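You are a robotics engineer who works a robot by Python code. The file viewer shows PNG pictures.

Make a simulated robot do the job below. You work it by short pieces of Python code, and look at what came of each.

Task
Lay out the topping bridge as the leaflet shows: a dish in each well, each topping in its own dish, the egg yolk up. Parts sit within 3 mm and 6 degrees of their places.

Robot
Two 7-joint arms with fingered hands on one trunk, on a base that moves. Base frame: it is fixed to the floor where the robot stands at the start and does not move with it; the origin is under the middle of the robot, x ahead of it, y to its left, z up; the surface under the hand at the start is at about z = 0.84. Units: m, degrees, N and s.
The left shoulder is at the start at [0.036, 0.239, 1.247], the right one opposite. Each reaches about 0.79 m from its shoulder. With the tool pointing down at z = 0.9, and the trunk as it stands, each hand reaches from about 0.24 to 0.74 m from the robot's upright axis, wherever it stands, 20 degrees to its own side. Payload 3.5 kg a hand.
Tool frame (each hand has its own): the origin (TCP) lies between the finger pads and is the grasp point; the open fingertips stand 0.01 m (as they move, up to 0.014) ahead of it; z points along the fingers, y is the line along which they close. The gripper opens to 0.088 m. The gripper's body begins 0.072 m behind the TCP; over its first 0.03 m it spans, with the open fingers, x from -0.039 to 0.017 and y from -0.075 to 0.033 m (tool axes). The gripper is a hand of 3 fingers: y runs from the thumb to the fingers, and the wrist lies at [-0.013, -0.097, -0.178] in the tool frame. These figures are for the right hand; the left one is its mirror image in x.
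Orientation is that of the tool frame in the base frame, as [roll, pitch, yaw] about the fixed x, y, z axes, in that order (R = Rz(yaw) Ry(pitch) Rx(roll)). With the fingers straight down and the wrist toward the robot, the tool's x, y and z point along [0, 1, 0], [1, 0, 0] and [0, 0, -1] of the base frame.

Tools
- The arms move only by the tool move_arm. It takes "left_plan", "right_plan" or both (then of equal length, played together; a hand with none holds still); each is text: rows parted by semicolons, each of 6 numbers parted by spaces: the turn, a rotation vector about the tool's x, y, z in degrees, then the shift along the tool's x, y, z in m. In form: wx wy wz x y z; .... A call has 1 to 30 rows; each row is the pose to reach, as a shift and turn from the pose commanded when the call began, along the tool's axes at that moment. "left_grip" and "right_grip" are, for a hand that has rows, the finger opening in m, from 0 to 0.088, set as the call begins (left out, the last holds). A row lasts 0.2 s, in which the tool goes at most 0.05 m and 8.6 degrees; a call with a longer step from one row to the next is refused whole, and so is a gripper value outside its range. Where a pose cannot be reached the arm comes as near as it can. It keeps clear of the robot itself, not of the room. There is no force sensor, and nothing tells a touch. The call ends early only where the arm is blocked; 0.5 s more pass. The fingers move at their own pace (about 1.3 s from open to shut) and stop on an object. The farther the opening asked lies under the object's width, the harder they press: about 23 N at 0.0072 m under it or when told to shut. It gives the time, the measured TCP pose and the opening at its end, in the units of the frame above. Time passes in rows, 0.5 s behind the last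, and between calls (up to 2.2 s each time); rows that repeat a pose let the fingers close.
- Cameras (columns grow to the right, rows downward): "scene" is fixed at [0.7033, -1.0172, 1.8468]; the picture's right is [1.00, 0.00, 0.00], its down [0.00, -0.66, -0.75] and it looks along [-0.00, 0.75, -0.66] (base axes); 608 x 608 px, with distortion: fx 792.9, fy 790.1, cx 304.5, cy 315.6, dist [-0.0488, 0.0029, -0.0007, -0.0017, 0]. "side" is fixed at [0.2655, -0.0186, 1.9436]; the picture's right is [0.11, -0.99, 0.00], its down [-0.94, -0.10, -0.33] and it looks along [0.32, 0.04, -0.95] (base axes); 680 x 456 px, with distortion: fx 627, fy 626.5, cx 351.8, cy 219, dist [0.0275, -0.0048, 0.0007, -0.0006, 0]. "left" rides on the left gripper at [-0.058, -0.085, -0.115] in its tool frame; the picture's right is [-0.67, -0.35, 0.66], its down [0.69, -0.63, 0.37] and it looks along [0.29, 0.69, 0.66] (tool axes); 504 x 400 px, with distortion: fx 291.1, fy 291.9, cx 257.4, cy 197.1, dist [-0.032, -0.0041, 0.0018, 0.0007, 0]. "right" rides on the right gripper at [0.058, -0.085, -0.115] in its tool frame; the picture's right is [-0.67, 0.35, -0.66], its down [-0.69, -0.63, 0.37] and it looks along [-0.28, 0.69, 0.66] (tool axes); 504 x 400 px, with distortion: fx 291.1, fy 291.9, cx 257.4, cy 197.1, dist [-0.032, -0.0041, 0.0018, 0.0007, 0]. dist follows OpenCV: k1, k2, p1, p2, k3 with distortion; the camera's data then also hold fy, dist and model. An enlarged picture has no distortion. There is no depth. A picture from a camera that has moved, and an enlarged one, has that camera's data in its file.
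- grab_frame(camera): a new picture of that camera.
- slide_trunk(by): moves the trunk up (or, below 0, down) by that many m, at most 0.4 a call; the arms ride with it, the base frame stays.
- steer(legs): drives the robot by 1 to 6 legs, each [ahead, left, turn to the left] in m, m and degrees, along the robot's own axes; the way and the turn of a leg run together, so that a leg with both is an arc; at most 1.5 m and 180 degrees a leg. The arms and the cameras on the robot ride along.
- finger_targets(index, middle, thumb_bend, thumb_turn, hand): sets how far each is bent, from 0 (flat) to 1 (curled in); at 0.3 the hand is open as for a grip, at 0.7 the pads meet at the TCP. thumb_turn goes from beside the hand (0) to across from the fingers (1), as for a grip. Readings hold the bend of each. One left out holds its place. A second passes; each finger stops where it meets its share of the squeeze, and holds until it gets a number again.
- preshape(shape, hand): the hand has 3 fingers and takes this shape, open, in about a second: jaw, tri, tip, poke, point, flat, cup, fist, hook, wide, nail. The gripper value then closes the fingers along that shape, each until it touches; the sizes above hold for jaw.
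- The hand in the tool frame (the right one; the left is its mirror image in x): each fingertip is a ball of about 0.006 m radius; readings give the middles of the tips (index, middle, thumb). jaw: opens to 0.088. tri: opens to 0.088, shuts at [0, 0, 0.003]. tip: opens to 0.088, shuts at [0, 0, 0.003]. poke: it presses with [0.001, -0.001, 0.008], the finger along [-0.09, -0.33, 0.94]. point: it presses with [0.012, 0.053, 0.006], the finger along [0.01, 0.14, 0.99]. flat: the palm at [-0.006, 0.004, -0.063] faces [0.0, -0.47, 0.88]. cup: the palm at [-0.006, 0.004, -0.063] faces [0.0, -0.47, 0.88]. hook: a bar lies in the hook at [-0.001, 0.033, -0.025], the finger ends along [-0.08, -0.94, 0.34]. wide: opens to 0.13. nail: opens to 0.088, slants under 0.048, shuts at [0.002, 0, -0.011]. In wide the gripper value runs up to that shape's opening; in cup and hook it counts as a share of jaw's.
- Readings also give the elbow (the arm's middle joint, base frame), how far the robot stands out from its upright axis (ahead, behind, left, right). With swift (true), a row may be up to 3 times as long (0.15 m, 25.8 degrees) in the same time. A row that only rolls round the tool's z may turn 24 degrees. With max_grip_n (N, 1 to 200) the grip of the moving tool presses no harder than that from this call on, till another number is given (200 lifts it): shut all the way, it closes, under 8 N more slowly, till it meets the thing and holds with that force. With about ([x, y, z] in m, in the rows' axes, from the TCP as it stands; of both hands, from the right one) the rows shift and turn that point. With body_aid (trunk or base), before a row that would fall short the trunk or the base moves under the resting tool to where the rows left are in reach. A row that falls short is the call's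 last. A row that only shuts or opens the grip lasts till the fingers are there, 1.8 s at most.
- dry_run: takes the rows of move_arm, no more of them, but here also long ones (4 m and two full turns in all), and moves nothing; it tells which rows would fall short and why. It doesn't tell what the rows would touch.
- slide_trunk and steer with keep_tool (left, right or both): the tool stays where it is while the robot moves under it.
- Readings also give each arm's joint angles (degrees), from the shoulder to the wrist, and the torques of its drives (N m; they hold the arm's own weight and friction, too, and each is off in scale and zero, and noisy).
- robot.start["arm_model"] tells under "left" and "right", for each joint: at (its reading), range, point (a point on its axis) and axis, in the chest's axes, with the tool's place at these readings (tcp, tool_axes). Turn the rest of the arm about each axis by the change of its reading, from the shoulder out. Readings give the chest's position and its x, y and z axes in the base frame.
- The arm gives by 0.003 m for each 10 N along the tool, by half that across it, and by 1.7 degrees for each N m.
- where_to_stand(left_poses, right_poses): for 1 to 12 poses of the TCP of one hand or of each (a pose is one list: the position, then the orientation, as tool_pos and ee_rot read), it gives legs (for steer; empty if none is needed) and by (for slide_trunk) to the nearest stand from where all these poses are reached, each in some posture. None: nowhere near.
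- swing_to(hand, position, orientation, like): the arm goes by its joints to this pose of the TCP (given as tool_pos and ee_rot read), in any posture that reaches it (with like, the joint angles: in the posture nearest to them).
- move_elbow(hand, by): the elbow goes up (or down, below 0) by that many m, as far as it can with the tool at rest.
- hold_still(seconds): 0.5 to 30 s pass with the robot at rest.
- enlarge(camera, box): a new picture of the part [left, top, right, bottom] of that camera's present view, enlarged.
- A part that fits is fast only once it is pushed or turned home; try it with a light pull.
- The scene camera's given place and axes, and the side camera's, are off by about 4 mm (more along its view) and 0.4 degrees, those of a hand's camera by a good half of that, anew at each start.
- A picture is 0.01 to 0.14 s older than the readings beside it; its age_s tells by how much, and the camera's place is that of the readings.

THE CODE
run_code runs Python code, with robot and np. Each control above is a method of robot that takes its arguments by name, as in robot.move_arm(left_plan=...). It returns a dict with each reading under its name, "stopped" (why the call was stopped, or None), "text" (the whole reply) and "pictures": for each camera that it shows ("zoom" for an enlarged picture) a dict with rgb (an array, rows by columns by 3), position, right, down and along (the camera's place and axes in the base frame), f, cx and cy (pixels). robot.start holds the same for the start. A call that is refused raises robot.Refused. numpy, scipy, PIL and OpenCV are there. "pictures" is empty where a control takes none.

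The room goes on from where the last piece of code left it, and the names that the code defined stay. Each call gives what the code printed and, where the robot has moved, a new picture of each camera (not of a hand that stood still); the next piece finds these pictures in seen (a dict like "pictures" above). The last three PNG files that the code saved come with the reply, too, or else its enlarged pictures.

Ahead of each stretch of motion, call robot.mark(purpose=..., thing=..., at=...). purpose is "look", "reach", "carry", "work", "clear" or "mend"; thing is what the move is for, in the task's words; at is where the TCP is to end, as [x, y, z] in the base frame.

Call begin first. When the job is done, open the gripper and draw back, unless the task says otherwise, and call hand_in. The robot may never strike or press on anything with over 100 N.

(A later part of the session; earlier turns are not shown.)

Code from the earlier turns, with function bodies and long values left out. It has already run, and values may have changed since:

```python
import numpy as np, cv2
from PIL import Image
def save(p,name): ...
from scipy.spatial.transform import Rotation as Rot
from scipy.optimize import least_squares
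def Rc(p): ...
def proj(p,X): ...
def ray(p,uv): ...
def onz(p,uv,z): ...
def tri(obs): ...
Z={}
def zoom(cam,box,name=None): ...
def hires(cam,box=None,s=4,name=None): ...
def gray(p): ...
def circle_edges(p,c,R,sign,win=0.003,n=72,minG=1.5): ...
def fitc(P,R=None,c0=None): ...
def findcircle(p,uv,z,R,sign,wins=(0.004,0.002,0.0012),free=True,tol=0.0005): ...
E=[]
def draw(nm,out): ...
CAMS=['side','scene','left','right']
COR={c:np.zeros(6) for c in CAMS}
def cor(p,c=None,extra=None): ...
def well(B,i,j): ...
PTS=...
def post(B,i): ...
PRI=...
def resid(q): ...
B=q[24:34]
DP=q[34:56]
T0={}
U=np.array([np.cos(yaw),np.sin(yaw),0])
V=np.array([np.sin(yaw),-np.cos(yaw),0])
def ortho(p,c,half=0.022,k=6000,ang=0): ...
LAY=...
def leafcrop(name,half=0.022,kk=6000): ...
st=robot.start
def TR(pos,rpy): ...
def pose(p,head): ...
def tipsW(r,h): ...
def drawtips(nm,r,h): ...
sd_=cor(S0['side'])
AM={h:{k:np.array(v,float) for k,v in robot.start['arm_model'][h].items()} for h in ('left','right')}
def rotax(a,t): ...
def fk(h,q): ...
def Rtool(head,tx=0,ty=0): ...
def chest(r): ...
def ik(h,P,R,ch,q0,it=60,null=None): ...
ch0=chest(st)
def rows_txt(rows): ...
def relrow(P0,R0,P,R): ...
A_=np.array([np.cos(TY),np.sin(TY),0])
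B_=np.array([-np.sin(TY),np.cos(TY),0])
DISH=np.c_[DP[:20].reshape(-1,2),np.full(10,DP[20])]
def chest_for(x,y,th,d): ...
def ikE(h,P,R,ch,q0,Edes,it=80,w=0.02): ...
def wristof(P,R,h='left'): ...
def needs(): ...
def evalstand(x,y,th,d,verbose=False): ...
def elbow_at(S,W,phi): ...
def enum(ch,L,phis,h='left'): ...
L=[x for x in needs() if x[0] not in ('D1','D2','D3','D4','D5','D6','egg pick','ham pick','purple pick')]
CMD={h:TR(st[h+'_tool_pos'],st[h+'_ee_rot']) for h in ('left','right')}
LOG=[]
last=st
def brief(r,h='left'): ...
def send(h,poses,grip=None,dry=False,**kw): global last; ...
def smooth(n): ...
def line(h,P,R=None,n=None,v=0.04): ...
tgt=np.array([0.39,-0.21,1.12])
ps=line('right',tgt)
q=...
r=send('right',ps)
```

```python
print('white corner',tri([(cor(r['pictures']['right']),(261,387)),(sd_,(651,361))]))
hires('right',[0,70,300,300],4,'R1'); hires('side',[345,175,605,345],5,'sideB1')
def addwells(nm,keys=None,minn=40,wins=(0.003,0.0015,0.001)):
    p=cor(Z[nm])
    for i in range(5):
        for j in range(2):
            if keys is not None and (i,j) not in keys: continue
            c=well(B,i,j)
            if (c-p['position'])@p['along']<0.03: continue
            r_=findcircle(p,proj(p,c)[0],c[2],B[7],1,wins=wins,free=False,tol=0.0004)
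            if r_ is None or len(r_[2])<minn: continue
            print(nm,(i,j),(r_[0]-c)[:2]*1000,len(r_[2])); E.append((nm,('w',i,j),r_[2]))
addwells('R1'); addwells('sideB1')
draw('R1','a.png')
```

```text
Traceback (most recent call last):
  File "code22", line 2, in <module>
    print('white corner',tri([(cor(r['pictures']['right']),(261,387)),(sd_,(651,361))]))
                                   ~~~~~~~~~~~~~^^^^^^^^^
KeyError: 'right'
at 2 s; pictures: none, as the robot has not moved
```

```python
print(r['pictures'].keys(), seen.keys())
def grab(c):
    p=robot.grab_frame(camera=c)['pictures'][c]; p['cam']=c; return p
print('white corner',tri([(cor(grab('right')),(261,387)),(sd_,(651,361))]))
hires('right',[0,70,300,300],4,'R1'); hires('side',[345,175,605,345],5,'sideB1')
def addwells(nm,keys=None,minn=40,wins=(0.003,0.0015,0.001)):
    p=cor(Z[nm])
    for i in range(5):
        for j in range(2):
            if keys is not None and (i,j) not in keys: continue
            c=well(B,i,j)
            if (c-p['position'])@p['along']<0.03: continue
            r_=findcircle(p,proj(p,c)[0],c[2],B[7],1,wins=wins,free=False,tol=0.0004)
            if r_ is None or len(r_[2])<minn: continue
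            print(nm,(i,j),(r_[0]-c)[:2]*1000,len(r_[2])); E.append((nm,('w',i,j),r_[2]))
addwells('R1'); addwells('sideB1')
draw('R1','a.png')
```

```text
dict_keys([]) dict_keys(['scene', 'right', 'left', 'side'])
white corner (array([ 0.4576, -0.5484,  0.7547]), [np.float64(0.00048393484620270225), np.float64(0.0004839348462025505)])
R1 (0, 0) [ 0.0463 -0.2958] 72
R1 (0, 1) [ 0.0526 -0.1178] 72
R1 (1, 0) [ 0.0903 -0.3775] 72
R1 (1, 1) [ 0.0873 -0.1955] 70
R1 (2, 0) [ 0.2369 -0.3285] 72
R1 (2, 1) [ 0.2238 -0.1569] 72
R1 (3, 0) [ 0.1827 -0.0412] 60
R1 (3, 1) [-0.0971  0.1673] 52
R1 (4, 0) [0.2983 0.3216] 63
R1 (4, 1) [0.016  0.3925] 60
sideB1 (0, 0) [0.0426 0.0231] 72
sideB1 (0, 1) [ 0.0294 -0.0204] 72
sideB1 (1, 0) [0.0184 0.0301] 72
sideB1 (1, 1) [ 0.0119 -0.0197] 72
sideB1 (2, 0) [0.0654 0.056 ] 72
sideB1 (2, 1) [ 0.0164 -0.0208] 72
sideB1 (3, 0) [0.0664 0.0358] 72
sideB1 (3, 1) [-0.001   0.0575] 72
sideB1 (4, 0) [0.1333 0.0309] 72
sideB1 (4, 1) [ 0.087  -0.0179] 72
at 2 s; pictures: a.png
```

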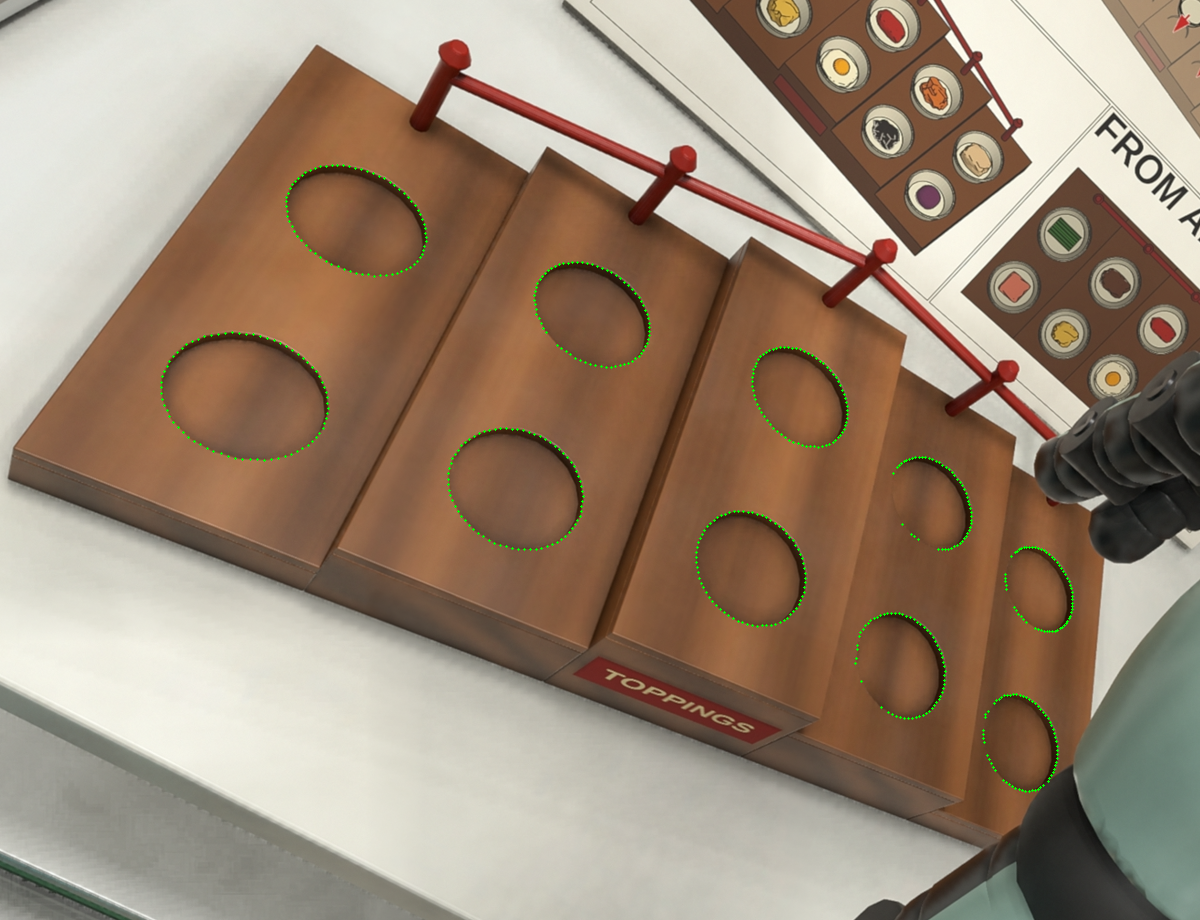

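```python
def headof(R): return np.degrees(np.arctan2(R[1,1],R[0,1]))
def arc(P0,R0,P1,R1,zc,rise=0.03,drop=0.03,v=0.042,w=7.5,via=None,dh=None):
    """up from P0, across at height zc, down to P1; one smooth stretch"""
    P0=np.asarray(P0,float);P1=np.asarray(P1,float)
    s=np.linspace(0,1,600)
    def ss(x): x=np.clip(x,0,1); return x*x*(3-2*x)
    up=max(zc-P0[2],0); dn=max(zc-P1[2],0); L=np.linalg.norm((P1-P0)[:2])
    a=0.22 if (rise>0 and up>0.005) else 0; b=0.2 if (drop>0 and dn>0.005) else 0
    hs=ss((s-a)/(1-a-b))
    z=zc+(P0[2]-zc)*(1-ss(s/0.42))+(P1[2]-zc)*ss((s-0.58)/0.42)
    XY=P0[:2]+np.outer(hs,(P1-P0)[:2])
    if via is not None: XY=XY+np.outer(4*hs*(1-hs),via)
    X=np.c_[XY,z]
    h0=headof(R0); h1=headof(R1); d=(h1-h0+180)%360-180 if dh is None else dh
    t0=Rot.from_matrix(Rtool(h0).T@R0).as_rotvec(); t1=Rot.from_matrix(Rtool(h1).T@R1).as_rotvec()
    cost=np.r_[0,np.cumsum(np.maximum.reduce([np.linalg.norm(np.diff(X,axis=0),axis=1)/v,np.abs(np.diff(hs))*(abs(d)+np.degrees(np.linalg.norm(t1-t0)))/w,np.abs(np.diff(z))/0.022]))]
    n=int(np.ceil(cost[-1]))+3
    vel=np.ones(n); vel[[0,-1]]=0.3; vel[[1,-2]]=0.65; c=np.cumsum(vel)/vel.sum()*cost[-1]
    si=np.interp(c,cost,s); out=[]
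    for x in si:
        hh=np.interp(x,s,hs); out.append((np.array([np.interp(x,s,X[:,i]) for i in range(3)]),Rtool(h0+d*hh)@Rot.from_rotvec(t0+(t1-t0)*hh).as_matrix()))
    out[-1]=(P1,R1); return out
def sim(poses,q,ch,P0R0=None,h='left'):
    zmin=9;bmax=-9;emax=0;mar=999;lat=9; lo,hi=AM[h]['range'].T
    prev=P0R0
    for P,R in poses:
        if prev is not None:
            q,e=ik(h,(prev[0]+P)/2,prev[1]@Rot.from_rotvec(Rot.from_matrix(prev[1].T@R).as_rotvec()/2).as_matrix(),ch,q)
        q,e=ik(h,P,R,ch,q); prev=(P,R); pe=fk(h,q)[2][3]; El=ch[0]+ch[1]@pe
        zmin=min(zmin,El[2]); bmax=max(bmax,El@B_); emax=max(emax,e); lat=min(lat,pe[1]); mar=min(mar,np.min(np.minimum(q-lo,hi-q)))
    return q,'q %s | E a%.2f b%.2f z%.2f | zmin %.3f bmax %.2f lat %.2f err %.4f margin %.0f rows %d'%(' '.join('%d'%v for v in q),El@A_,El@B_,El[2],zmin,bmax,lat,emax,mar,len(poses))
def simseq(seq,q,ch,zc=0.97):
    p,r_,_,_=fk('left',q); cur=(ch[0]+ch[1]@p,ch[1]@r_)
    for n,P,hd in seq:
        ps=arc(*cur,P,Rtool(hd),zc); q,t=sim(ps,q,ch,cur); cur=ps[-1]; print('%-12s'%n,'%4d'%hd,t)
    return q
ch=chest_for(0.069,0.012,-61,0.0)
plan=[(3,25,(2,1),-20),(2,15,(1,1),-17),(1,15,(3,1),-25),(0,23,(4,1),-25),(4,35,(0,1),-17),(6,28,(4,0),-25),(5,40,(3,0),-25),(8,19,(2,0),-25),(7,30,(1,0),-17),(9,30,(0,0),-17)]
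seq=[]
for d,hd,wk,hw in plan: seq+=[('D%d'%d,DISH[d]-[0,0,.008],hd),('w%d%d'%wk,well(B,*wk)+[0,0,0.014],hw)]
q=simseq(seq,np.array(last['left_joint angles']),ch)
seq=[]
for n,hd in (('tofu',100),('orange',45),('red',95),('brown',-63),('green',84),('purple',20),('black',25),('egg',20),('yellow',20),('ham',20)):
    seq+=[(n,T0[n],hd),(n+' put',well(B,*LAY[n])+[0,0,0.012],19.5)]
q=simseq(seq,q,ch)
```

```text
D3             25 q -18 17 62 100 36 -86 52 | E a0.37 b0.20 z0.98 | zmin 0.964 bmax 0.20 lat 0.35 err 0.0000 margin 9 rows 21
w21           -20 q 10 16 7 112 30 -112 72 | E a0.41 b0.03 z0.96 | zmin 0.956 bmax 0.20 lat 0.32 err 0.0000 margin 13 rows 20
D2             15 q -11 25 52 94 35 -85 52 | E a0.42 b0.17 z0.99 | zmin 0.963 bmax 0.17 lat 0.32 err 0.0000 margin 20 rows 19
w11           -17 q -3 14 9 123 28 -109 72 | E a0.38 b0.10 z0.95 | zmin 0.951 bmax 0.17 lat 0.31 err 0.0000 margin 12 rows 18
D1             15 q -4 43 54 60 37 -68 37 | E a0.51 b0.15 z1.04 | zmin 0.951 bmax 0.16 lat 0.31 err 0.0000 margin 13 rows 20
w31           -25 q 21 19 3 93 27 -99 68 | E a0.44 b-0.03 z0.99 | zmin 0.983 bmax 0.16 lat 0.33 err 0.0000 margin 33 rows 22
D0             23 q -8 45 61 53 37 -65 35 | E a0.51 b0.18 z1.05 | zmin 0.979 bmax 0.19 lat 0.33 err 0.0000 margin 29 rows 24
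w41           -25 q 35 20 -2 69 21 -86 67 | E a0.45 b-0.09 z1.02 | zmin 0.990 bmax 0.19 lat 0.32 err 0.0000 margin 36 rows 26
D4             35 q -21 22 73 87 38 -80 46 | E a0.39 b0.23 z1.00 | zmin 0.962 bmax 0.23 lat 0.32 err 0.0000 margin 18 rows 27
w01           -17 q -19 15 11 131 28 -99 68 | E a0.35 b0.18 z0.97 | zmin 0.957 bmax 0.23 lat 0.31 err 0.0158 margin 2 rows 21
D6             28 q -40 17 45 116 37 -84 78 | E a0.31 b0.29 z1.03 | zmin 0.957 bmax 0.31 lat 0.32 err 0.0276 margin 2 rows 18
w40           -25 q 38 28 -28 75 36 -94 94 | E a0.48 b-0.09 z1.04 | zmin 0.988 bmax 0.30 lat 0.33 err 0.0000 margin 5 rows 25
D5             40 q -43 16 55 105 41 -78 74 | E a0.31 b0.30 z1.05 | zmin 0.986 bmax 0.32 lat 0.33 err 0.0000 margin 4 rows 27
w30           -25 q 26 34 -25 99 42 -108 101 | E a0.50 b-0.02 z1.02 | zmin 0.995 bmax 0.32 lat 0.33 err 0.0050 margin 2 rows 25
D8             19 q -57 44 13 131 29 -83 121 | E a0.39 b0.34 z1.15 | zmin 0.987 bmax 0.35 lat 0.39 err 0.0446 margin 2 rows 21
w20           -25 q -64 145 37 115 56 -60 162 | E a0.55 b-0.03 z1.38 | zmin 1.154 bmax 0.36 lat 0.42 err 0.1369 margin 2 rows 19
D7             30 q -58 11 35 127 31 -74 86 | E a0.24 b0.33 z1.10 | zmin 1.096 bmax 0.36 lat 0.28 err 0.1289 margin 2 rows 21
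w10           -17 q -64 145 37 127 56 -77 170 | E a0.55 b-0.03 z1.38 | zmin 1.098 bmax 0.36 lat 0.28 err 0.1395 margin 2 rows 20
D9             30 q -56 -3 56 117 46 -62 48 | E a0.18 b0.29 z1.07 | zmin 1.073 bmax 0.36 lat 0.21 err 0.1298 margin 2 rows 22
w00           -17 q -64 145 37 140 55 -98 170 | E a0.55 b-0.03 z1.38 | zmin 1.076 bmax 0.36 lat 0.21 err 0.1971 margin 2 rows 21
tofu          100 q -64 144 0 89 144 -45 162 | E a0.56 b-0.02 z1.37 | zmin 1.363 bmax 0.03 lat 0.43 err 0.1841 margin 2 rows 27
tofu put       19 q -64 145 37 70 109 -54 151 | E a0.55 b-0.03 z1.38 | zmin 1.363 bmax 0.03 lat 0.43 err 0.3373 margin 2 rows 22
orange         45 q -40 61 23 58 59 -53 86 | E a0.50 b0.28 z1.15 | zmin 1.151 bmax 0.31 lat 0.43 err 0.3317 margin 2 rows 28
orange put     19 q -64 145 37 84 101 -59 159 | E a0.55 b-0.03 z1.38 | zmin 1.156 bmax 0.31 lat 0.43 err 0.2394 margin 2 rows 26
red            95 q -64 145 4 72 157 -55 151 | E a0.56 b-0.02 z1.37 | zmin 1.370 bmax -0.02 lat 0.43 err 0.2333 margin 2 rows 20
red put        19 q -64 145 37 99 94 -65 169 | E a0.55 b-0.03 z1.38 | zmin 1.370 bmax -0.02 lat 0.43 err 0.2209 margin 2 rows 19
brown         -63 q -47 62 17 98 102 -32 -27 | E a0.49 b0.30 z1.17 | zmin 1.170 bmax 0.31 lat 0.43 err 0.1435 margin 2 rows 20
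brown put      19 q 8 43 -17 116 71 -152 165 | E a0.51 b0.08 z1.02 | zmin 1.017 bmax 0.31 lat 0.43 err 0.0446 margin 2 rows 21
green          84 q 82 86 -145 120 90 -68 170 | E a0.61 b0.03 z1.30 | zmin 1.017 bmax 0.12 lat 0.43 err 0.1599 margin 2 rows 18
green put      19 q -6 48 -16 126 62 -142 163 | E a0.50 b0.15 z1.04 | zmin 1.021 bmax 0.15 lat 0.44 err 0.1596 margin 2 rows 19
purple         20 q -47 45 19 119 37 -82 111 | E a0.42 b0.32 z1.12 | zmin 1.022 bmax 0.33 lat 0.44 err 0.0522 margin 2 rows 17
purple put     19 q 85 28 -119 52 108 -83 154 | E a0.45 b-0.22 z1.22 | zmin 1.121 bmax 0.33 lat 0.28 err 0.0263 margin 2 rows 23
black          25 q 65 87 -141 70 63 -21 136 | E a0.61 b0.05 z1.27 | zmin 1.223 bmax 0.12 lat 0.28 err 0.0000 margin 3 rows 24
black put      19 q 99 35 -136 83 107 -72 170 | E a0.47 b-0.21 z1.30 | zmin 1.271 bmax 0.13 lat 0.30 err 0.0027 margin 2 rows 22
egg            20 q 3 101 -83 80 9 -17 170 | E a0.59 b0.16 z1.28 | zmin 1.277 bmax 0.26 lat 0.30 err 0.0132 margin 2 rows 24
egg put        19 q 109 36 -145 106 99 -63 170 | E a0.46 b-0.20 z1.35 | zmin 1.223 bmax 0.16 lat 0.29 err 0.0582 margin 2 rows 23
yellow         20 q 6 77 -143 31 88 38 108 | E a0.57 b0.17 z1.16 | zmin 1.162 bmax 0.22 lat 0.29 err 0.0575 margin 2 rows 26
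yellow put     19 q -64 145 66 142 162 124 -42 | E a0.54 b-0.04 z1.39 | zmin 1.169 bmax 0.19 lat 0.42 err 0.4206 margin 2 rows 25
ham            20 q -21 32 63 77 162 69 -170 | E a0.43 b0.23 z1.03 | zmin 1.026 bmax 0.27 lat 0.41 err 0.4252 margin 2 rows 23
ham put        19 q 21 62 -57 132 142 153 -97 | E a0.57 b0.06 z1.10 | zmin 1.027 bmax 0.26 lat 0.40 err 0.1086 margin 2 rows 22
at 2 s; pictures: none, as the robot has not moved
```

```python
SH=np.array([0.2985,0.091])
def arc(P0,R0,P1,R1,zc,a=0.2,b=0.2,v=0.042,w=7.5,bulge=None,dh=None,rmin=0.36):
    P0=np.asarray(P0,float);P1=np.asarray(P1,float)
    s=np.linspace(0,1,600)
    def ss(x): x=np.clip(x,0,1); return x*x*(3-2*x)
    if zc-P0[2]<0.005: a=0
    if zc-P1[2]<0.005: b=0
    hs=ss((s-a)/(1-a-b))
    z=zc+(P0[2]-zc)*(1-ss(s/0.42))+(P1[2]-zc)*ss((s-0.58)/0.42)
    d0=P0[:2]-SH; d1=P1[:2]-SH; r0,r1=np.linalg.norm(d0),np.linalg.norm(d1); a0,a1=np.arctan2(d0[1],d0[0]),np.arctan2(d1[1],d1[0])
    if bulge is None:
        rm=np.linalg.norm((d0+d1)/2); bulge=max(rm,rmin)-(r0+r1)/2
    rr=r0+(r1-r0)*hs+bulge*4*hs*(1-hs); an=a0+(a1-a0)*hs
    X=np.c_[SH+np.c_[rr*np.cos(an),rr*np.sin(an)],z]
    h0=headof(R0); h1=headof(R1); d=(h1-h0+180)%360-180 if dh is None else dh
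    t0=Rot.from_matrix(Rtool(h0).T@R0).as_rotvec(); t1=Rot.from_matrix(Rtool(h1).T@R1).as_rotvec()
    cost=np.r_[0,np.cumsum(np.maximum.reduce([np.linalg.norm(np.diff(X,axis=0),axis=1)/v,np.abs(np.diff(hs))*(abs(d)+np.degrees(np.linalg.norm(t1-t0)))/w,np.abs(np.diff(z))/0.024]))]
    n=int(np.ceil(cost[-1]))+3
    vel=np.ones(n); vel[[0,-1]]=0.3; vel[[1,-2]]=0.65; c=np.cumsum(vel)/vel.sum()*cost[-1]
    si=np.interp(c,cost,s); out=[]
    for x in si:
        hh=np.interp(x,s,hs); out.append((np.array([np.interp(x,s,X[:,i]) for i in range(3)]),Rtool(h0+d*hh)@Rot.from_rotvec(t0+(t1-t0)*hh).as_matrix()))
    out[-1]=(P1,R1); return out
def simseq(seq,q,ch,zc=0.96,**kw):
    p,r_,_,_=fk('left',q); cur=(ch[0]+ch[1]@p,ch[1]@r_)
    for n,P,hd in seq:
        ps=arc(*cur,P,Rtool(hd),zc,**kw); q,t=sim(ps,q,ch,cur); cur=ps[-1]; print('%-12s'%n,'%4d'%hd,t)
    return q
plan=[(3,10,(2,1),-20),(2,0,(1,1),-17),(1,15,(3,1),-25),(0,23,(4,1),-25),(4,20,(0,1),-17),(6,10,(4,0),-25),(5,20,(3,0),-25),(8,0,(2,0),-25),(7,10,(1,0),-17),(9,20,(0,0),-17)]
seq=[]
for d,hd,wk,hw in plan: seq+=[('D%d'%d,DISH[d]-[0,0,.008],hd),('w%d%d'%wk,well(B,*wk)+[0,0,0.014],hw)]
q=simseq(seq,np.array(last['left_joint angles']),ch)
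seq=[]
for n,hd in (('tofu',100),('orange',45),('red',95),('brown',-63),('green',84),('purple',20),('black',25),('egg',20),('yellow',20),('ham',20)):
    seq+=[(n,T0[n],hd),(n+' put',well(B,*LAY[n])+[0,0,0.012],19.5)]
q=simseq(seq,np.array([0,0,30,120,20,-110,70.]),ch)
```

```text
D3             10 q -17 16 68 98 45 -82 29 | E a0.37 b0.19 z0.98 | zmin 0.962 bmax 0.20 lat 0.35 err 0.0000 margin 9 rows 20
w21           -20 q 11 10 12 112 25 -110 65 | E a0.38 b0.01 z0.96 | zmin 0.952 bmax 0.20 lat 0.29 err 0.0000 margin 14 rows 19
D2              0 q -10 23 59 92 43 -81 29 | E a0.42 b0.17 z0.98 | zmin 0.958 bmax 0.17 lat 0.29 err 0.0000 margin 20 rows 17
w11           -17 q -2 8 13 123 24 -108 65 | E a0.35 b0.08 z0.95 | zmin 0.946 bmax 0.17 lat 0.28 err 0.0000 margin 13 rows 17
D1             15 q -2 42 56 60 35 -69 36 | E a0.51 b0.15 z1.04 | zmin 0.946 bmax 0.15 lat 0.28 err 0.0000 margin 15 rows 19
w31           -25 q 21 14 7 93 23 -99 63 | E a0.42 b-0.03 z0.98 | zmin 0.977 bmax 0.15 lat 0.31 err 0.0000 margin 34 rows 21
D0             23 q -7 44 63 53 35 -65 34 | E a0.51 b0.18 z1.05 | zmin 0.972 bmax 0.18 lat 0.31 err 0.0000 margin 31 rows 23
w41           -25 q 35 17 2 69 18 -86 64 | E a0.44 b-0.10 z1.02 | zmin 0.983 bmax 0.18 lat 0.31 err 0.0000 margin 37 rows 25
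D4             20 q -21 21 78 85 48 -76 24 | E a0.38 b0.23 z1.00 | zmin 0.962 bmax 0.24 lat 0.31 err 0.0000 margin 19 rows 26
w01           -17 q -16 4 17 132 24 -98 56 | E a0.31 b0.15 z0.95 | zmin 0.946 bmax 0.24 lat 0.27 err 0.0000 margin 2 rows 20
D6             10 q -21 2 69 115 46 -85 29 | E a0.29 b0.19 z0.97 | zmin 0.945 bmax 0.21 lat 0.27 err 0.0000 margin 4 rows 17
w40           -25 q 33 9 -1 75 14 -93 72 | E a0.40 b-0.10 z1.00 | zmin 0.951 bmax 0.20 lat 0.26 err 0.0000 margin 9 rows 23
D5             20 q -24 7 81 103 50 -81 24 | E a0.31 b0.22 z0.98 | zmin 0.952 bmax 0.23 lat 0.26 err 0.0000 margin 11 rows 26
w30           -25 q 20 7 0 99 18 -105 71 | E a0.38 b-0.04 z0.97 | zmin 0.952 bmax 0.23 lat 0.26 err 0.0000 margin 12 rows 24
D8              0 q -27 -10 56 131 42 -83 27 | E a0.22 b0.18 z0.98 | zmin 0.952 bmax 0.20 lat 0.20 err 0.0000 margin 2 rows 20
w20           -25 q 9 5 1 118 21 -114 70 | E a0.35 b0.01 z0.95 | zmin 0.950 bmax 0.20 lat 0.20 err 0.0000 margin 3 rows 18
D7             10 q -28 -12 75 125 53 -81 19 | E a0.21 b0.18 z0.98 | zmin 0.950 bmax 0.22 lat 0.19 err 0.0000 margin 9 rows 21
w10           -17 q -4 4 0 129 17 -114 76 | E a0.32 b0.08 z0.94 | zmin 0.942 bmax 0.22 lat 0.19 err 0.0000 margin 9 rows 21
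D9             20 q -30 -11 88 115 61 -79 13 | E a0.20 b0.20 z0.99 | zmin 0.942 bmax 0.24 lat 0.20 err 0.0000 margin 9 rows 23
w00           -17 q -21 9 -3 137 16 -105 76 | E a0.31 b0.18 z0.96 | zmin 0.944 bmax 0.25 lat 0.20 err 0.0249 margin 2 rows 23
tofu          100 q 23 10 74 89 -8 -128 125 | E a0.42 b-0.02 z0.98 | zmin 0.943 bmax 0.06 lat 0.24 err 0.0000 margin 15 rows 22
tofu put       19 q 50 7 16 45 -6 -101 110 | E a0.40 b-0.17 z1.06 | zmin 0.977 bmax -0.03 lat 0.24 err 0.0000 margin 22 rows 21
orange         45 q -12 38 72 60 26 -72 53 | E a0.47 b0.20 z1.03 | zmin 0.971 bmax 0.20 lat 0.24 err 0.0000 margin 28 rows 26
orange put     19 q 34 0 18 79 -2 -115 102 | E a0.36 b-0.11 z1.00 | zmin 0.965 bmax 0.20 lat 0.23 err 0.0000 margin 23 rows 24
red            95 q 29 20 67 69 -9 -123 130 | E a0.47 b-0.04 z1.01 | zmin 1.002 bmax -0.04 lat 0.22 err 0.0000 margin 22 rows 19
red put        19 q 22 -3 19 102 0 -123 96 | E a0.33 b-0.07 z0.97 | zmin 0.970 bmax -0.04 lat 0.21 err 0.0000 margin 18 rows 18
brown         -63 q -9 15 63 100 85 -107 -23 | E a0.38 b0.15 z0.97 | zmin 0.951 bmax 0.18 lat 0.22 err 0.0000 margin 14 rows 19
brown put      19 q 8 -5 17 116 2 -122 93 | E a0.31 b0.00 z0.95 | zmin 0.948 bmax 0.18 lat 0.21 err 0.0000 margin 12 rows 19
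green          84 q 10 -15 57 120 -7 -128 119 | E a0.27 b-0.01 z0.95 | zmin 0.949 bmax -0.00 lat 0.18 err 0.0000 margin 7 rows 17
green put      19 q -6 -5 16 126 4 -117 90 | E a0.28 b0.07 z0.94 | zmin 0.943 bmax 0.07 lat 0.18 err 0.0000 margin 7 rows 18
purple         20 q -17 1 53 120 27 -91 56 | E a0.29 b0.16 z0.96 | zmin 0.943 bmax 0.16 lat 0.21 err 0.0000 margin 9 rows 16
purple put     19 q 48 -1 14 51 -7 -109 117 | E a0.35 b-0.18 z1.05 | zmin 0.945 bmax 0.16 lat 0.19 err 0.0000 margin 8 rows 22
black          25 q 3 35 48 70 23 -80 61 | E a0.49 b0.11 z1.01 | zmin 0.985 bmax 0.11 lat 0.19 err 0.0000 margin 20 rows 22
black put      19 q 32 -7 13 83 -5 -122 110 | E a0.32 b-0.12 z1.00 | zmin 0.976 bmax 0.11 lat 0.18 err 0.0000 margin 14 rows 21
egg            20 q -12 28 64 79 36 -75 39 | E a0.44 b0.18 z1.00 | zmin 0.956 bmax 0.19 lat 0.18 err 0.0000 margin 14 rows 23
egg put        19 q 20 -11 10 105 -4 -129 104 | E a0.28 b-0.06 z0.97 | zmin 0.952 bmax 0.19 lat 0.17 err 0.0000 margin 10 rows 21
yellow         20 q -16 51 77 31 50 -53 0 | E a0.51 b0.22 z1.09 | zmin 0.951 bmax 0.24 lat 0.17 err 0.0000 margin 10 rows 25
yellow put     19 q 4 -11 5 119 -3 -128 102 | E a0.26 b0.01 z0.95 | zmin 0.947 bmax 0.24 lat 0.17 err 0.0000 margin 9 rows 24
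ham            20 q -15 31 69 73 41 -71 30 | E a0.44 b0.21 z1.02 | zmin 0.948 bmax 0.21 lat 0.17 err 0.0000 margin 9 rows 22
ham put        19 q -12 -9 0 130 -1 -123 101 | E a0.24 b0.09 z0.95 | zmin 0.945 bmax 0.21 lat 0.17 err 0.0000 margin 4 rows 22
at 2 s; pictures: none, as the robot has not moved
```

```python
robot.mark(purpose='reach',thing='dishes on the tray (stand for the whole job)',at=[0.56,-0.25,1.09])
r=robot.steer(legs=[[0.0494,0.0486,-61]]); last=r
print(r['text'])
for h in ('left','right'): CMD[h]=TR(r[h+'_tool_pos'],r[h+'_ee_rot'])
```

```text
time_s: 5.7
left_tool_pos: [0.559, -0.2484, 1.094]
left_ee_rot: [-179.8, 0.0, 28.8]
left_width: 0.0878
left_shape: jaw
left_bend: [0.3, 0.3, 0.3, 0.97]
left_fingertips: [[-0.0057, 0.0491, 0.0023], [0.0082, 0.0512, 0.003], [-0.0003, -0.05, 0.0023]]
left_joint angles: [34.4, 25.7, 12.3, 119.8, 91.3, -155.1, 76.6]
left_joint torques: [9.48, 5.55, 1.29, 3.41, 0.17, -0.08, 0.17]
left_elbow: [0.4791, -0.0038, 1.0337]
right_tool_pos: [0.0666, -0.4272, 1.1229]
right_ee_rot: [-179.8, 0.0, 28.7]
right_width: 0.0875
right_shape: jaw
right_bend: [0.3, 0.3, 0.3, 0.97]
right_fingertips: [[0.004, 0.0495, 0.0017], [-0.009, 0.0501, 0.0029], [-0.0003, -0.0506, 0.0008]]
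right_joint angles: [81.7, 83.8, -67.0, 141.4, -142.5, 92.2, -125.9]
right_joint torques: [8.47, 3.56, 5.26, -0.89, -0.39, -0.16, 0.08]
right_elbow: [-0.2767, -0.3889, 1.3223]
trunk travel left (down, up): [-0.32, 0.134]
robot x, y, heading: [0.0674, 0.0172, -61.3]
stands out: [0.534, 0.248, 0.419, 0.558]
chest position: [0.058, 0.0264, 1.2446]
chest axes: [[0.4793, -0.8761, -0.0518], [0.8773, 0.4799, 0.0001], [0.0248, -0.0455, 0.9987]]
at 6 s; pictures: scene, right, left, side
```

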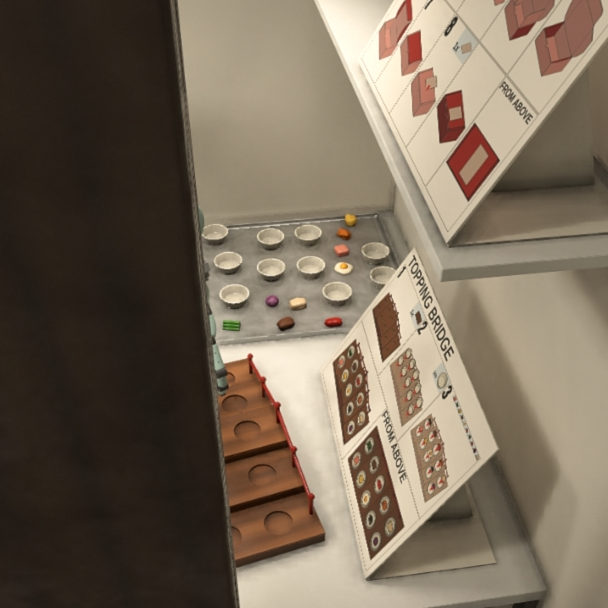

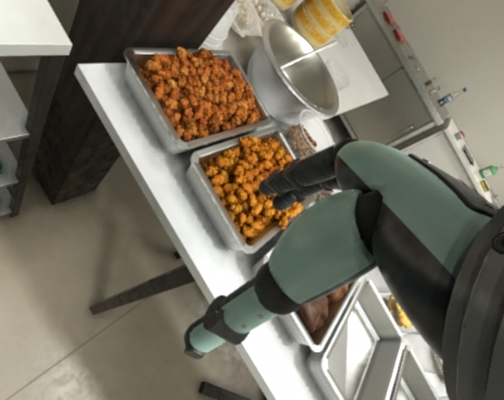

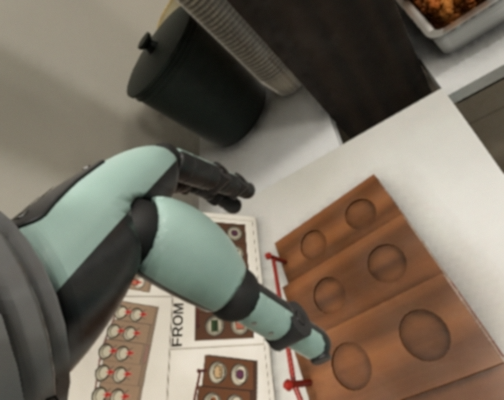

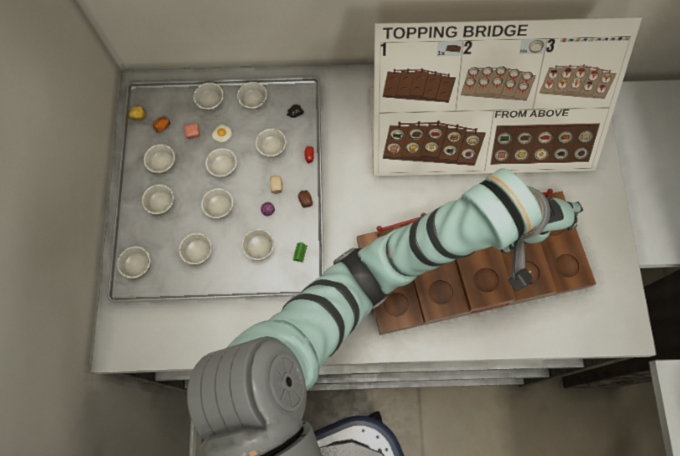

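```python
hires('left',[270,170,504,400],4,'L1'); addwells('L1',keys=[(2,0),(2,1),(3,0),(3,1),(4,0),(4,1)])
OLD={'L0','R0','R1'}
EX={}; G=np.zeros(3)
NRM={}
def nrays(nm,e):
    key=(nm,id(e))
    if key not in NRM:
        p=Z[nm]; NRM[key]=np.c_[(e[:,0]-p['cx'])/p['f'],(e[:,1]-p['cy'])/p['f'],np.ones(len(e))]
    return NRM[key]
def campose(nm,C,ex,G):
    p=Z[nm]; R=Rc(p); c=C[p['cam']]
    if ex is not None: c=c+ex
    pos=p['position']+c[:3]@R; R2=Rot.from_rotvec(c[3:]).as_matrix().T@R
    if nm in OLD:
        Rz=rotax(np.array([0,0,1.]),G[2]); pos=Rz@pos+[G[0],G[1],0]; R2=R2@Rz.T
    return pos,R2
def bundle(verbose=True):
    global B,DP,G,DISH,U,V
    views=sorted({nm for nm,_,_ in E if Z[nm]['cam'] in('left','right')})
    PEX=np.r_[[0.0004]*3,[np.radians(0.07)]*3]
    def res(q):
        C={c:q[6*i:6*i+6] for i,c in enumerate(CAMS)}; B=q[24:34]; DP=q[34:56]; G=q[56:59]
        ex={v:q[59+6*i:65+6*i] for i,v in enumerate(views)}
        r=[C[c]/PRI[c] for c in CAMS]+[G/[.002,.002,.004]]+[ex[v]/PEX for v in views]; P={}
        for nm,k,e in E:
            if nm not in P: P[nm]=campose(nm,C,ex.get(nm),G)
            if k[0]=='d': c=np.r_[DP[2*k[1]:2*k[1]+2],DP[20]]; R=DP[21]
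            else: c=well(B,k[1],k[2]); R=B[7]
            o,Rm=P[nm]; v=nrays(nm,e)@Rm; X=o[:2]+v[:,:2]*((c[2]-o[2])/v[:,2])[:,None]
            r.append((np.linalg.norm(X-c[:2],axis=1)-R)/0.0005)
        for nm,i,uv in PTS:
            o,Rm=P[nm]; c=Rm@(post(B,i)-o); p=Z[nm]; r.append((p['f']*c[:2]/c[2]+[p['cx'],p['cy']]-uv)/1.5)
        return np.concatenate(r)
    q0=np.concatenate([COR[c] for c in CAMS]+[B,DP,G]+[EX.get(v,np.zeros(6)) for v in views])
    s=least_squares(res,q0,x_scale=0.001,method='lm'); q=s.x; sd=np.sqrt(np.diag(np.linalg.inv(s.jac.T@s.jac)))
    for i,c in enumerate(CAMS): COR[c]=q[6*i:6*i+6]
    B=q[24:34];DP=q[34:56];G=q[56:59]
    for i,v in enumerate(views): EX[v]=q[59+6*i:65+6*i]
    DISH=np.c_[DP[:20].reshape(-1,2),np.full(10,DP[20])]
    U=np.array([np.cos(B[2]),np.sin(B[2]),0]); V=np.array([np.sin(B[2]),-np.cos(B[2]),0])
    if verbose:
        for i,c in enumerate(CAMS): print(c,COR[c][:3]*1000,np.degrees(COR[c][3:]),'sd',sd[6*i:6*i+3]*1000)
        print('B',B,np.degrees(B[2]),'sd mm',sd[[24,25,29]]*1000,'G',G); print('dish3',DISH[3],DP[21],'sd',sd[[40,41,54]]*1000,'rms',np.std(s.fun))
        for v in views: print(v,EX[v][:3]*1000,np.degrees(EX[v][3:]))
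def cv(nm): return cor(Z[nm],extra=EX.get(nm))
bundle()
draw('L1','a.png')
```

```text
L1 (2, 0) [-1.3864 -1.8877] 72
L1 (2, 1) [-2.0036 -2.1125] 68
L1 (3, 0) [-1.4634 -1.416 ] 72
L1 (3, 1) [-2.1082 -1.5305] 65
L1 (4, 0) [-1.7093 -0.9984] 56
L1 (4, 1) [-2.2649 -1.0752] 48
side [1.4667 0.6023 3.2362] [-0.1392 -0.2534 -0.2823] sd [1.2952 1.4451 2.0404]
scene [-0.3378 -2.1854  2.6135] [0.1992 0.0901 0.0087] sd [1.9436 1.6021 2.9462]
left [ 0.2435 -0.1238 -0.2848] [-0.0098  0.3458 -0.0328] sd [1.1007 1.0906 1.5609]
right [-0.5305  0.2662 -1.8752] [ 0.1995 -0.0807 -0.0463] sd [1.1727 1.1305 1.5176]
B [ 0.575  -0.2028  0.3415  0.0781  0.078   0.8588  0.018   0.0213  0.0513  0.0444] 19.5668600976345 sd mm [1.3714 1.2367 1.9211] G [-0.0007 -0.0012 -0.0007]
dish3 [0.7137 0.2806 0.8665] 0.028996712282513958 sd [1.9446 1.7855 1.9113] rms 0.25254196397931783
L0 [0.4984 0.1996 0.4535] [-0.0293  0.0831 -0.0416]
L1 [-0.4849 -0.2064 -0.4586] [ 0.0278 -0.0308  0.0367]
R0 [0.303  0.2098 0.2925] [ 0.0477 -0.0689 -0.0303]
R1 [-0.3324 -0.195  -0.3258] [-0.0175  0.0567  0.0233]
at 6 s; pictures: a.png
```

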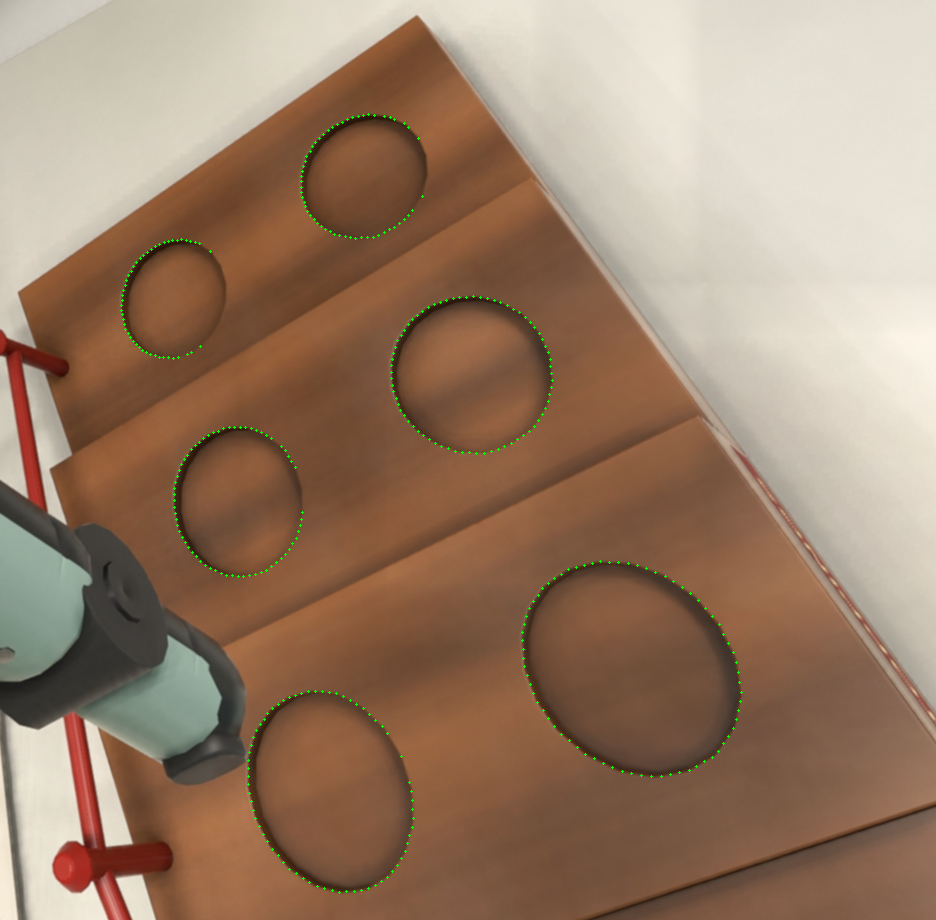

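```python
hires('scene',[222,278,250,314],6,'dS8')
p=cv('dS8'); k_=4
def up(p,k_):
    q=dict(p); q['rgb']=cv2.resize(p['rgb'],None,fx=k_,fy=k_,interpolation=cv2.INTER_CUBIC); q['f']=p['f']*k_; q['cx']=(p['cx']+.5)*k_-.5; q['cy']=(p['cy']+.5)*k_-.5; q.pop('g',None); return q
def circ(im,p,c,R,col,n=60):
    a=np.linspace(0,2*np.pi,n,endpoint=False)
    for u in proj(p,np.asarray(c)+R*np.c_[np.cos(a),np.sin(a),0*a]):
        if abs(u).max()<1e4: cv2.circle(im,(int(round(u[0])),int(round(u[1]))),1,col,-1)
hires('scene',[214,278,254,314],6,'dS8'); p=up(cv('dS8'),4); im=p['rgb'].copy(); raw=im.copy(); d=DISH[8]
circ(im,p,d,0.029,(255,0,0)); circ(im,p,d,0.0268,(255,0,0)); circ(im,p,d-[0,0,0.021],0.0235,(0,255,0)); circ(im,p,d-[0,0,0.026],0.020,(0,0,255)); circ(im,p,d-[0,0,0.019],0.0215,(255,0,255))
Image.fromarray(np.hstack([raw,im])).save('a.png')
hires('scene',[258,505,298,541],6,'wS'); p=up(cv('wS'),4); im=p['rgb'].copy(); c=well(B,4,1)
circ(im,p,c,B[7],(0,255,0)); circ(im,p,c-[0,0,.004],B[7],(0,255,255)); circ(im,p,c-[0,0,.003],B[7],(255,0,255))
Image.fromarray(im).save('b.png')
```

```text
at 6 s; pictures: a.png, b.png
```

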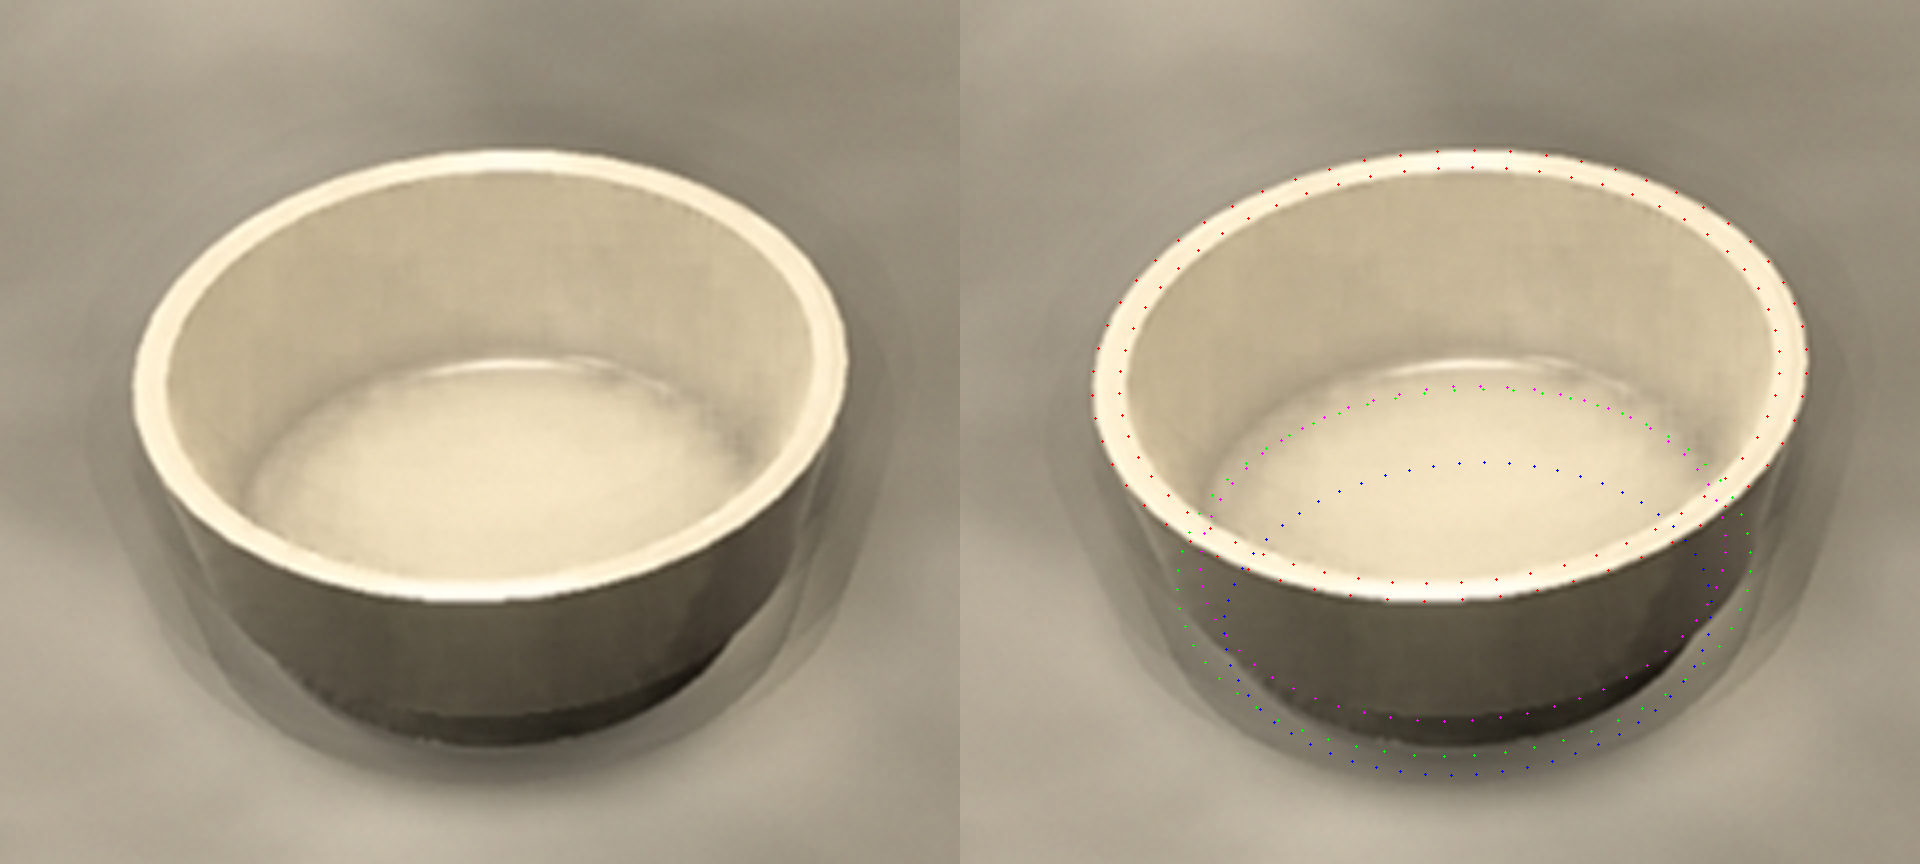

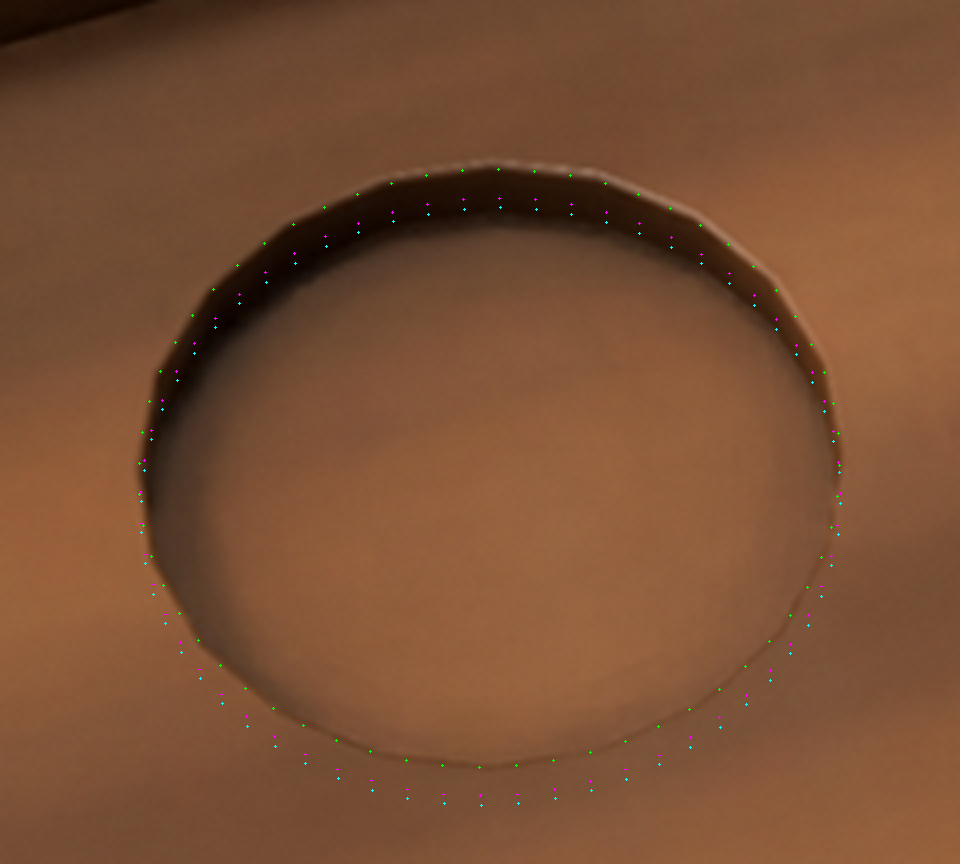

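```python
ch=chest(last); SH=(ch[0]+ch[1]@AM['left']['point'][1])[:2]; print(SH)
LF=[np.array(x) for x in ([0.7326,-0.0046,0.839],[0.7899,-0.4197,0.84],[0.8819,0.0176,1.0991])]
PLACED={}; ONTRAY=set(range(10)); TOPS=set(LAY)
def handpts(w=0.07,hold=None):
    y=w/2+0.006
    P=[([-0.005,y,0.002],.007),([0.009,y,0.003],.007),([0,-y,0.002],.007),([-0.008,y+.002,-0.015],.008),([0.012,y+.006,-0.015],.008),([0,-y-.002,-0.015],.009),
       ([0.016,0.052,-0.04],.01),([-0.012,0.04,-0.04],.01),([0,-0.048,-0.04],.012),([0,0.02,-0.08],.025),([0,-0.045,-0.08],.025),([0.005,-0.04,-0.115],.045),([0.013,-0.075,-0.15],.05),([0.013,-0.097,-0.178],.06),([-0.062,-0.092,-0.122],.022)]
    if hold=='dish': P+=[([0.02*np.cos(a),0.02*np.sin(a),0.01],.009) for a in np.arange(8)*np.pi/4]
    if hold=='top': P+=[([0.008*i,0,0.004],.011) for i in(-1,0,1)]
    return np.array([p for p,_ in P]),np.array([r for _,r in P])
def segd(X,a,b):
    t=np.clip((X-a)@(b-a)/((b-a)@(b-a)),0,1); return np.linalg.norm(X-a-np.outer(t,b-a),axis=1)
def clear(poses,w=0.07,hold=None,skip=(),q=None):
    hp,hr=handpts(w,hold); out={}
    e1=LF[1]-LF[0]; e2=LF[2]-LF[0]
    q=np.array(last['left_joint angles']) if q is None else q; ch=chest(last)
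    def upd(k,d,n):
        if k in skip: return
        d=float(np.min(d))
        if k not in out or d<out[k][0]: out[k]=(round(d,4),n)
    for n,(P,R) in enumerate(poses):
        q,e=ik('left',P,R,ch,q); J=ch[0]+fk('left',q)[2]@ch[1].T
        X=np.vstack([P+hp@R.T,[J[3]+(J[5]-J[3])*t for t in (0,.25,.5,.75)]]); r=np.r_[hr,[.06,.055,.05,.05]]
        s1=np.clip((X-LF[0])@e1/(e1@e1),0,1); s2=np.clip((X-LF[0])@e2/(e2@e2),0,1)
        upd('leaflet',np.linalg.norm(X-LF[0]-np.outer(s1,e1)-np.outer(s2,e2),axis=1)-r,n)
        upd('wallL',0.388-X@B_-r,n); upd('wallB',0.97-X@A_-r,n)
        upd('table',np.where(X@A_>0.375-r,X[:,2]-0.843-r,1),n)
        L=X-[B[0],B[1],0]; u=L@U; v=L@V
        for i in range(5):
            dd=np.c_[np.maximum(abs(u-0.008)-0.09,0),np.maximum(abs(v-(i-2)*B[4])-B[4]/2,0),np.maximum(X[:,2]-well(B,i,0)[2],0)]
            upd('bridge',np.linalg.norm(dd,axis=1)-r,n)
            upd('post',segd(X,post(B,i)-[0,0,.004],post(B,i)-[0,0,.04])-r-0.005,n)
            if i<4: upd('rail',segd(X,post(B,i)-[0,0,.012],post(B,i+1)-[0,0,.012])-r-0.003,n)
        obs=[('D%d'%i,DISH[i],0.029) for i in ONTRAY]+[('W%d%d'%k,well(B,*k)+[0,0,.018],0.029) for k in PLACED]+[(k,np.r_[T0[k][:2],0.862],0.018) for k in TOPS]
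        for k,c,R_ in obs:
            upd(k,np.hypot(np.maximum(np.linalg.norm(X[:,:2]-c[:2],axis=1)-R_,0),np.maximum(X[:,2]-c[2],0))-r,n)
    return sorted([(k,)+v for k,v in out.items() if v[0]<0.03],key=lambda x:x[1])
def preview(ps,**kw):
    print(sim(ps,np.array(last['left_joint angles']),chest(last),CMD['left'])[1]); print(clear(ps,**kw)); print(send('left',ps,dry=True).split('\n')[0])
tgt=DISH[2]+[0,0,0.035]
ps=arc(*CMD['left'],tgt,Rtool(0),1.0,a=0,b=0.1,bulge=-0.04)
preview(ps); print(np.array([p for p,_ in ps]))
```

```text
[0.2911 0.099 ]
q -8 25 62 98 47 -92 32 | E a0.42 b0.16 z0.99 | zmin 0.981 bmax 0.16 lat 0.35 err 0.0000 margin 10 rows 18
[('D2', 0.0275, 17)]
every row is in reach
[[ 0.564  -0.2422  1.0876]
 [ 0.5755 -0.2275  1.0736]
 [ 0.594  -0.2025  1.0529]
 [ 0.6126 -0.1757  1.0344]
 [ 0.6311 -0.147   1.0189]
 [ 0.6494 -0.1165  1.0072]
 [ 0.6673 -0.0843  1.0008]
 [ 0.6844 -0.0509  1.    ]
 [ 0.7002 -0.0169  1.    ]
 [ 0.7148  0.0176  1.    ]
 [ 0.7281  0.0527  0.9998]
 [ 0.7397  0.0879  0.9945]
 [ 0.7494  0.122   0.9825]
 [ 0.7572  0.154   0.9646]
 [ 0.7624  0.1797  0.9433]
 [ 0.7649  0.194   0.9218]
 [ 0.7651  0.195   0.9079]
 [ 0.7651  0.195   0.9015]]
at 6 s; pictures: scene, side
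```

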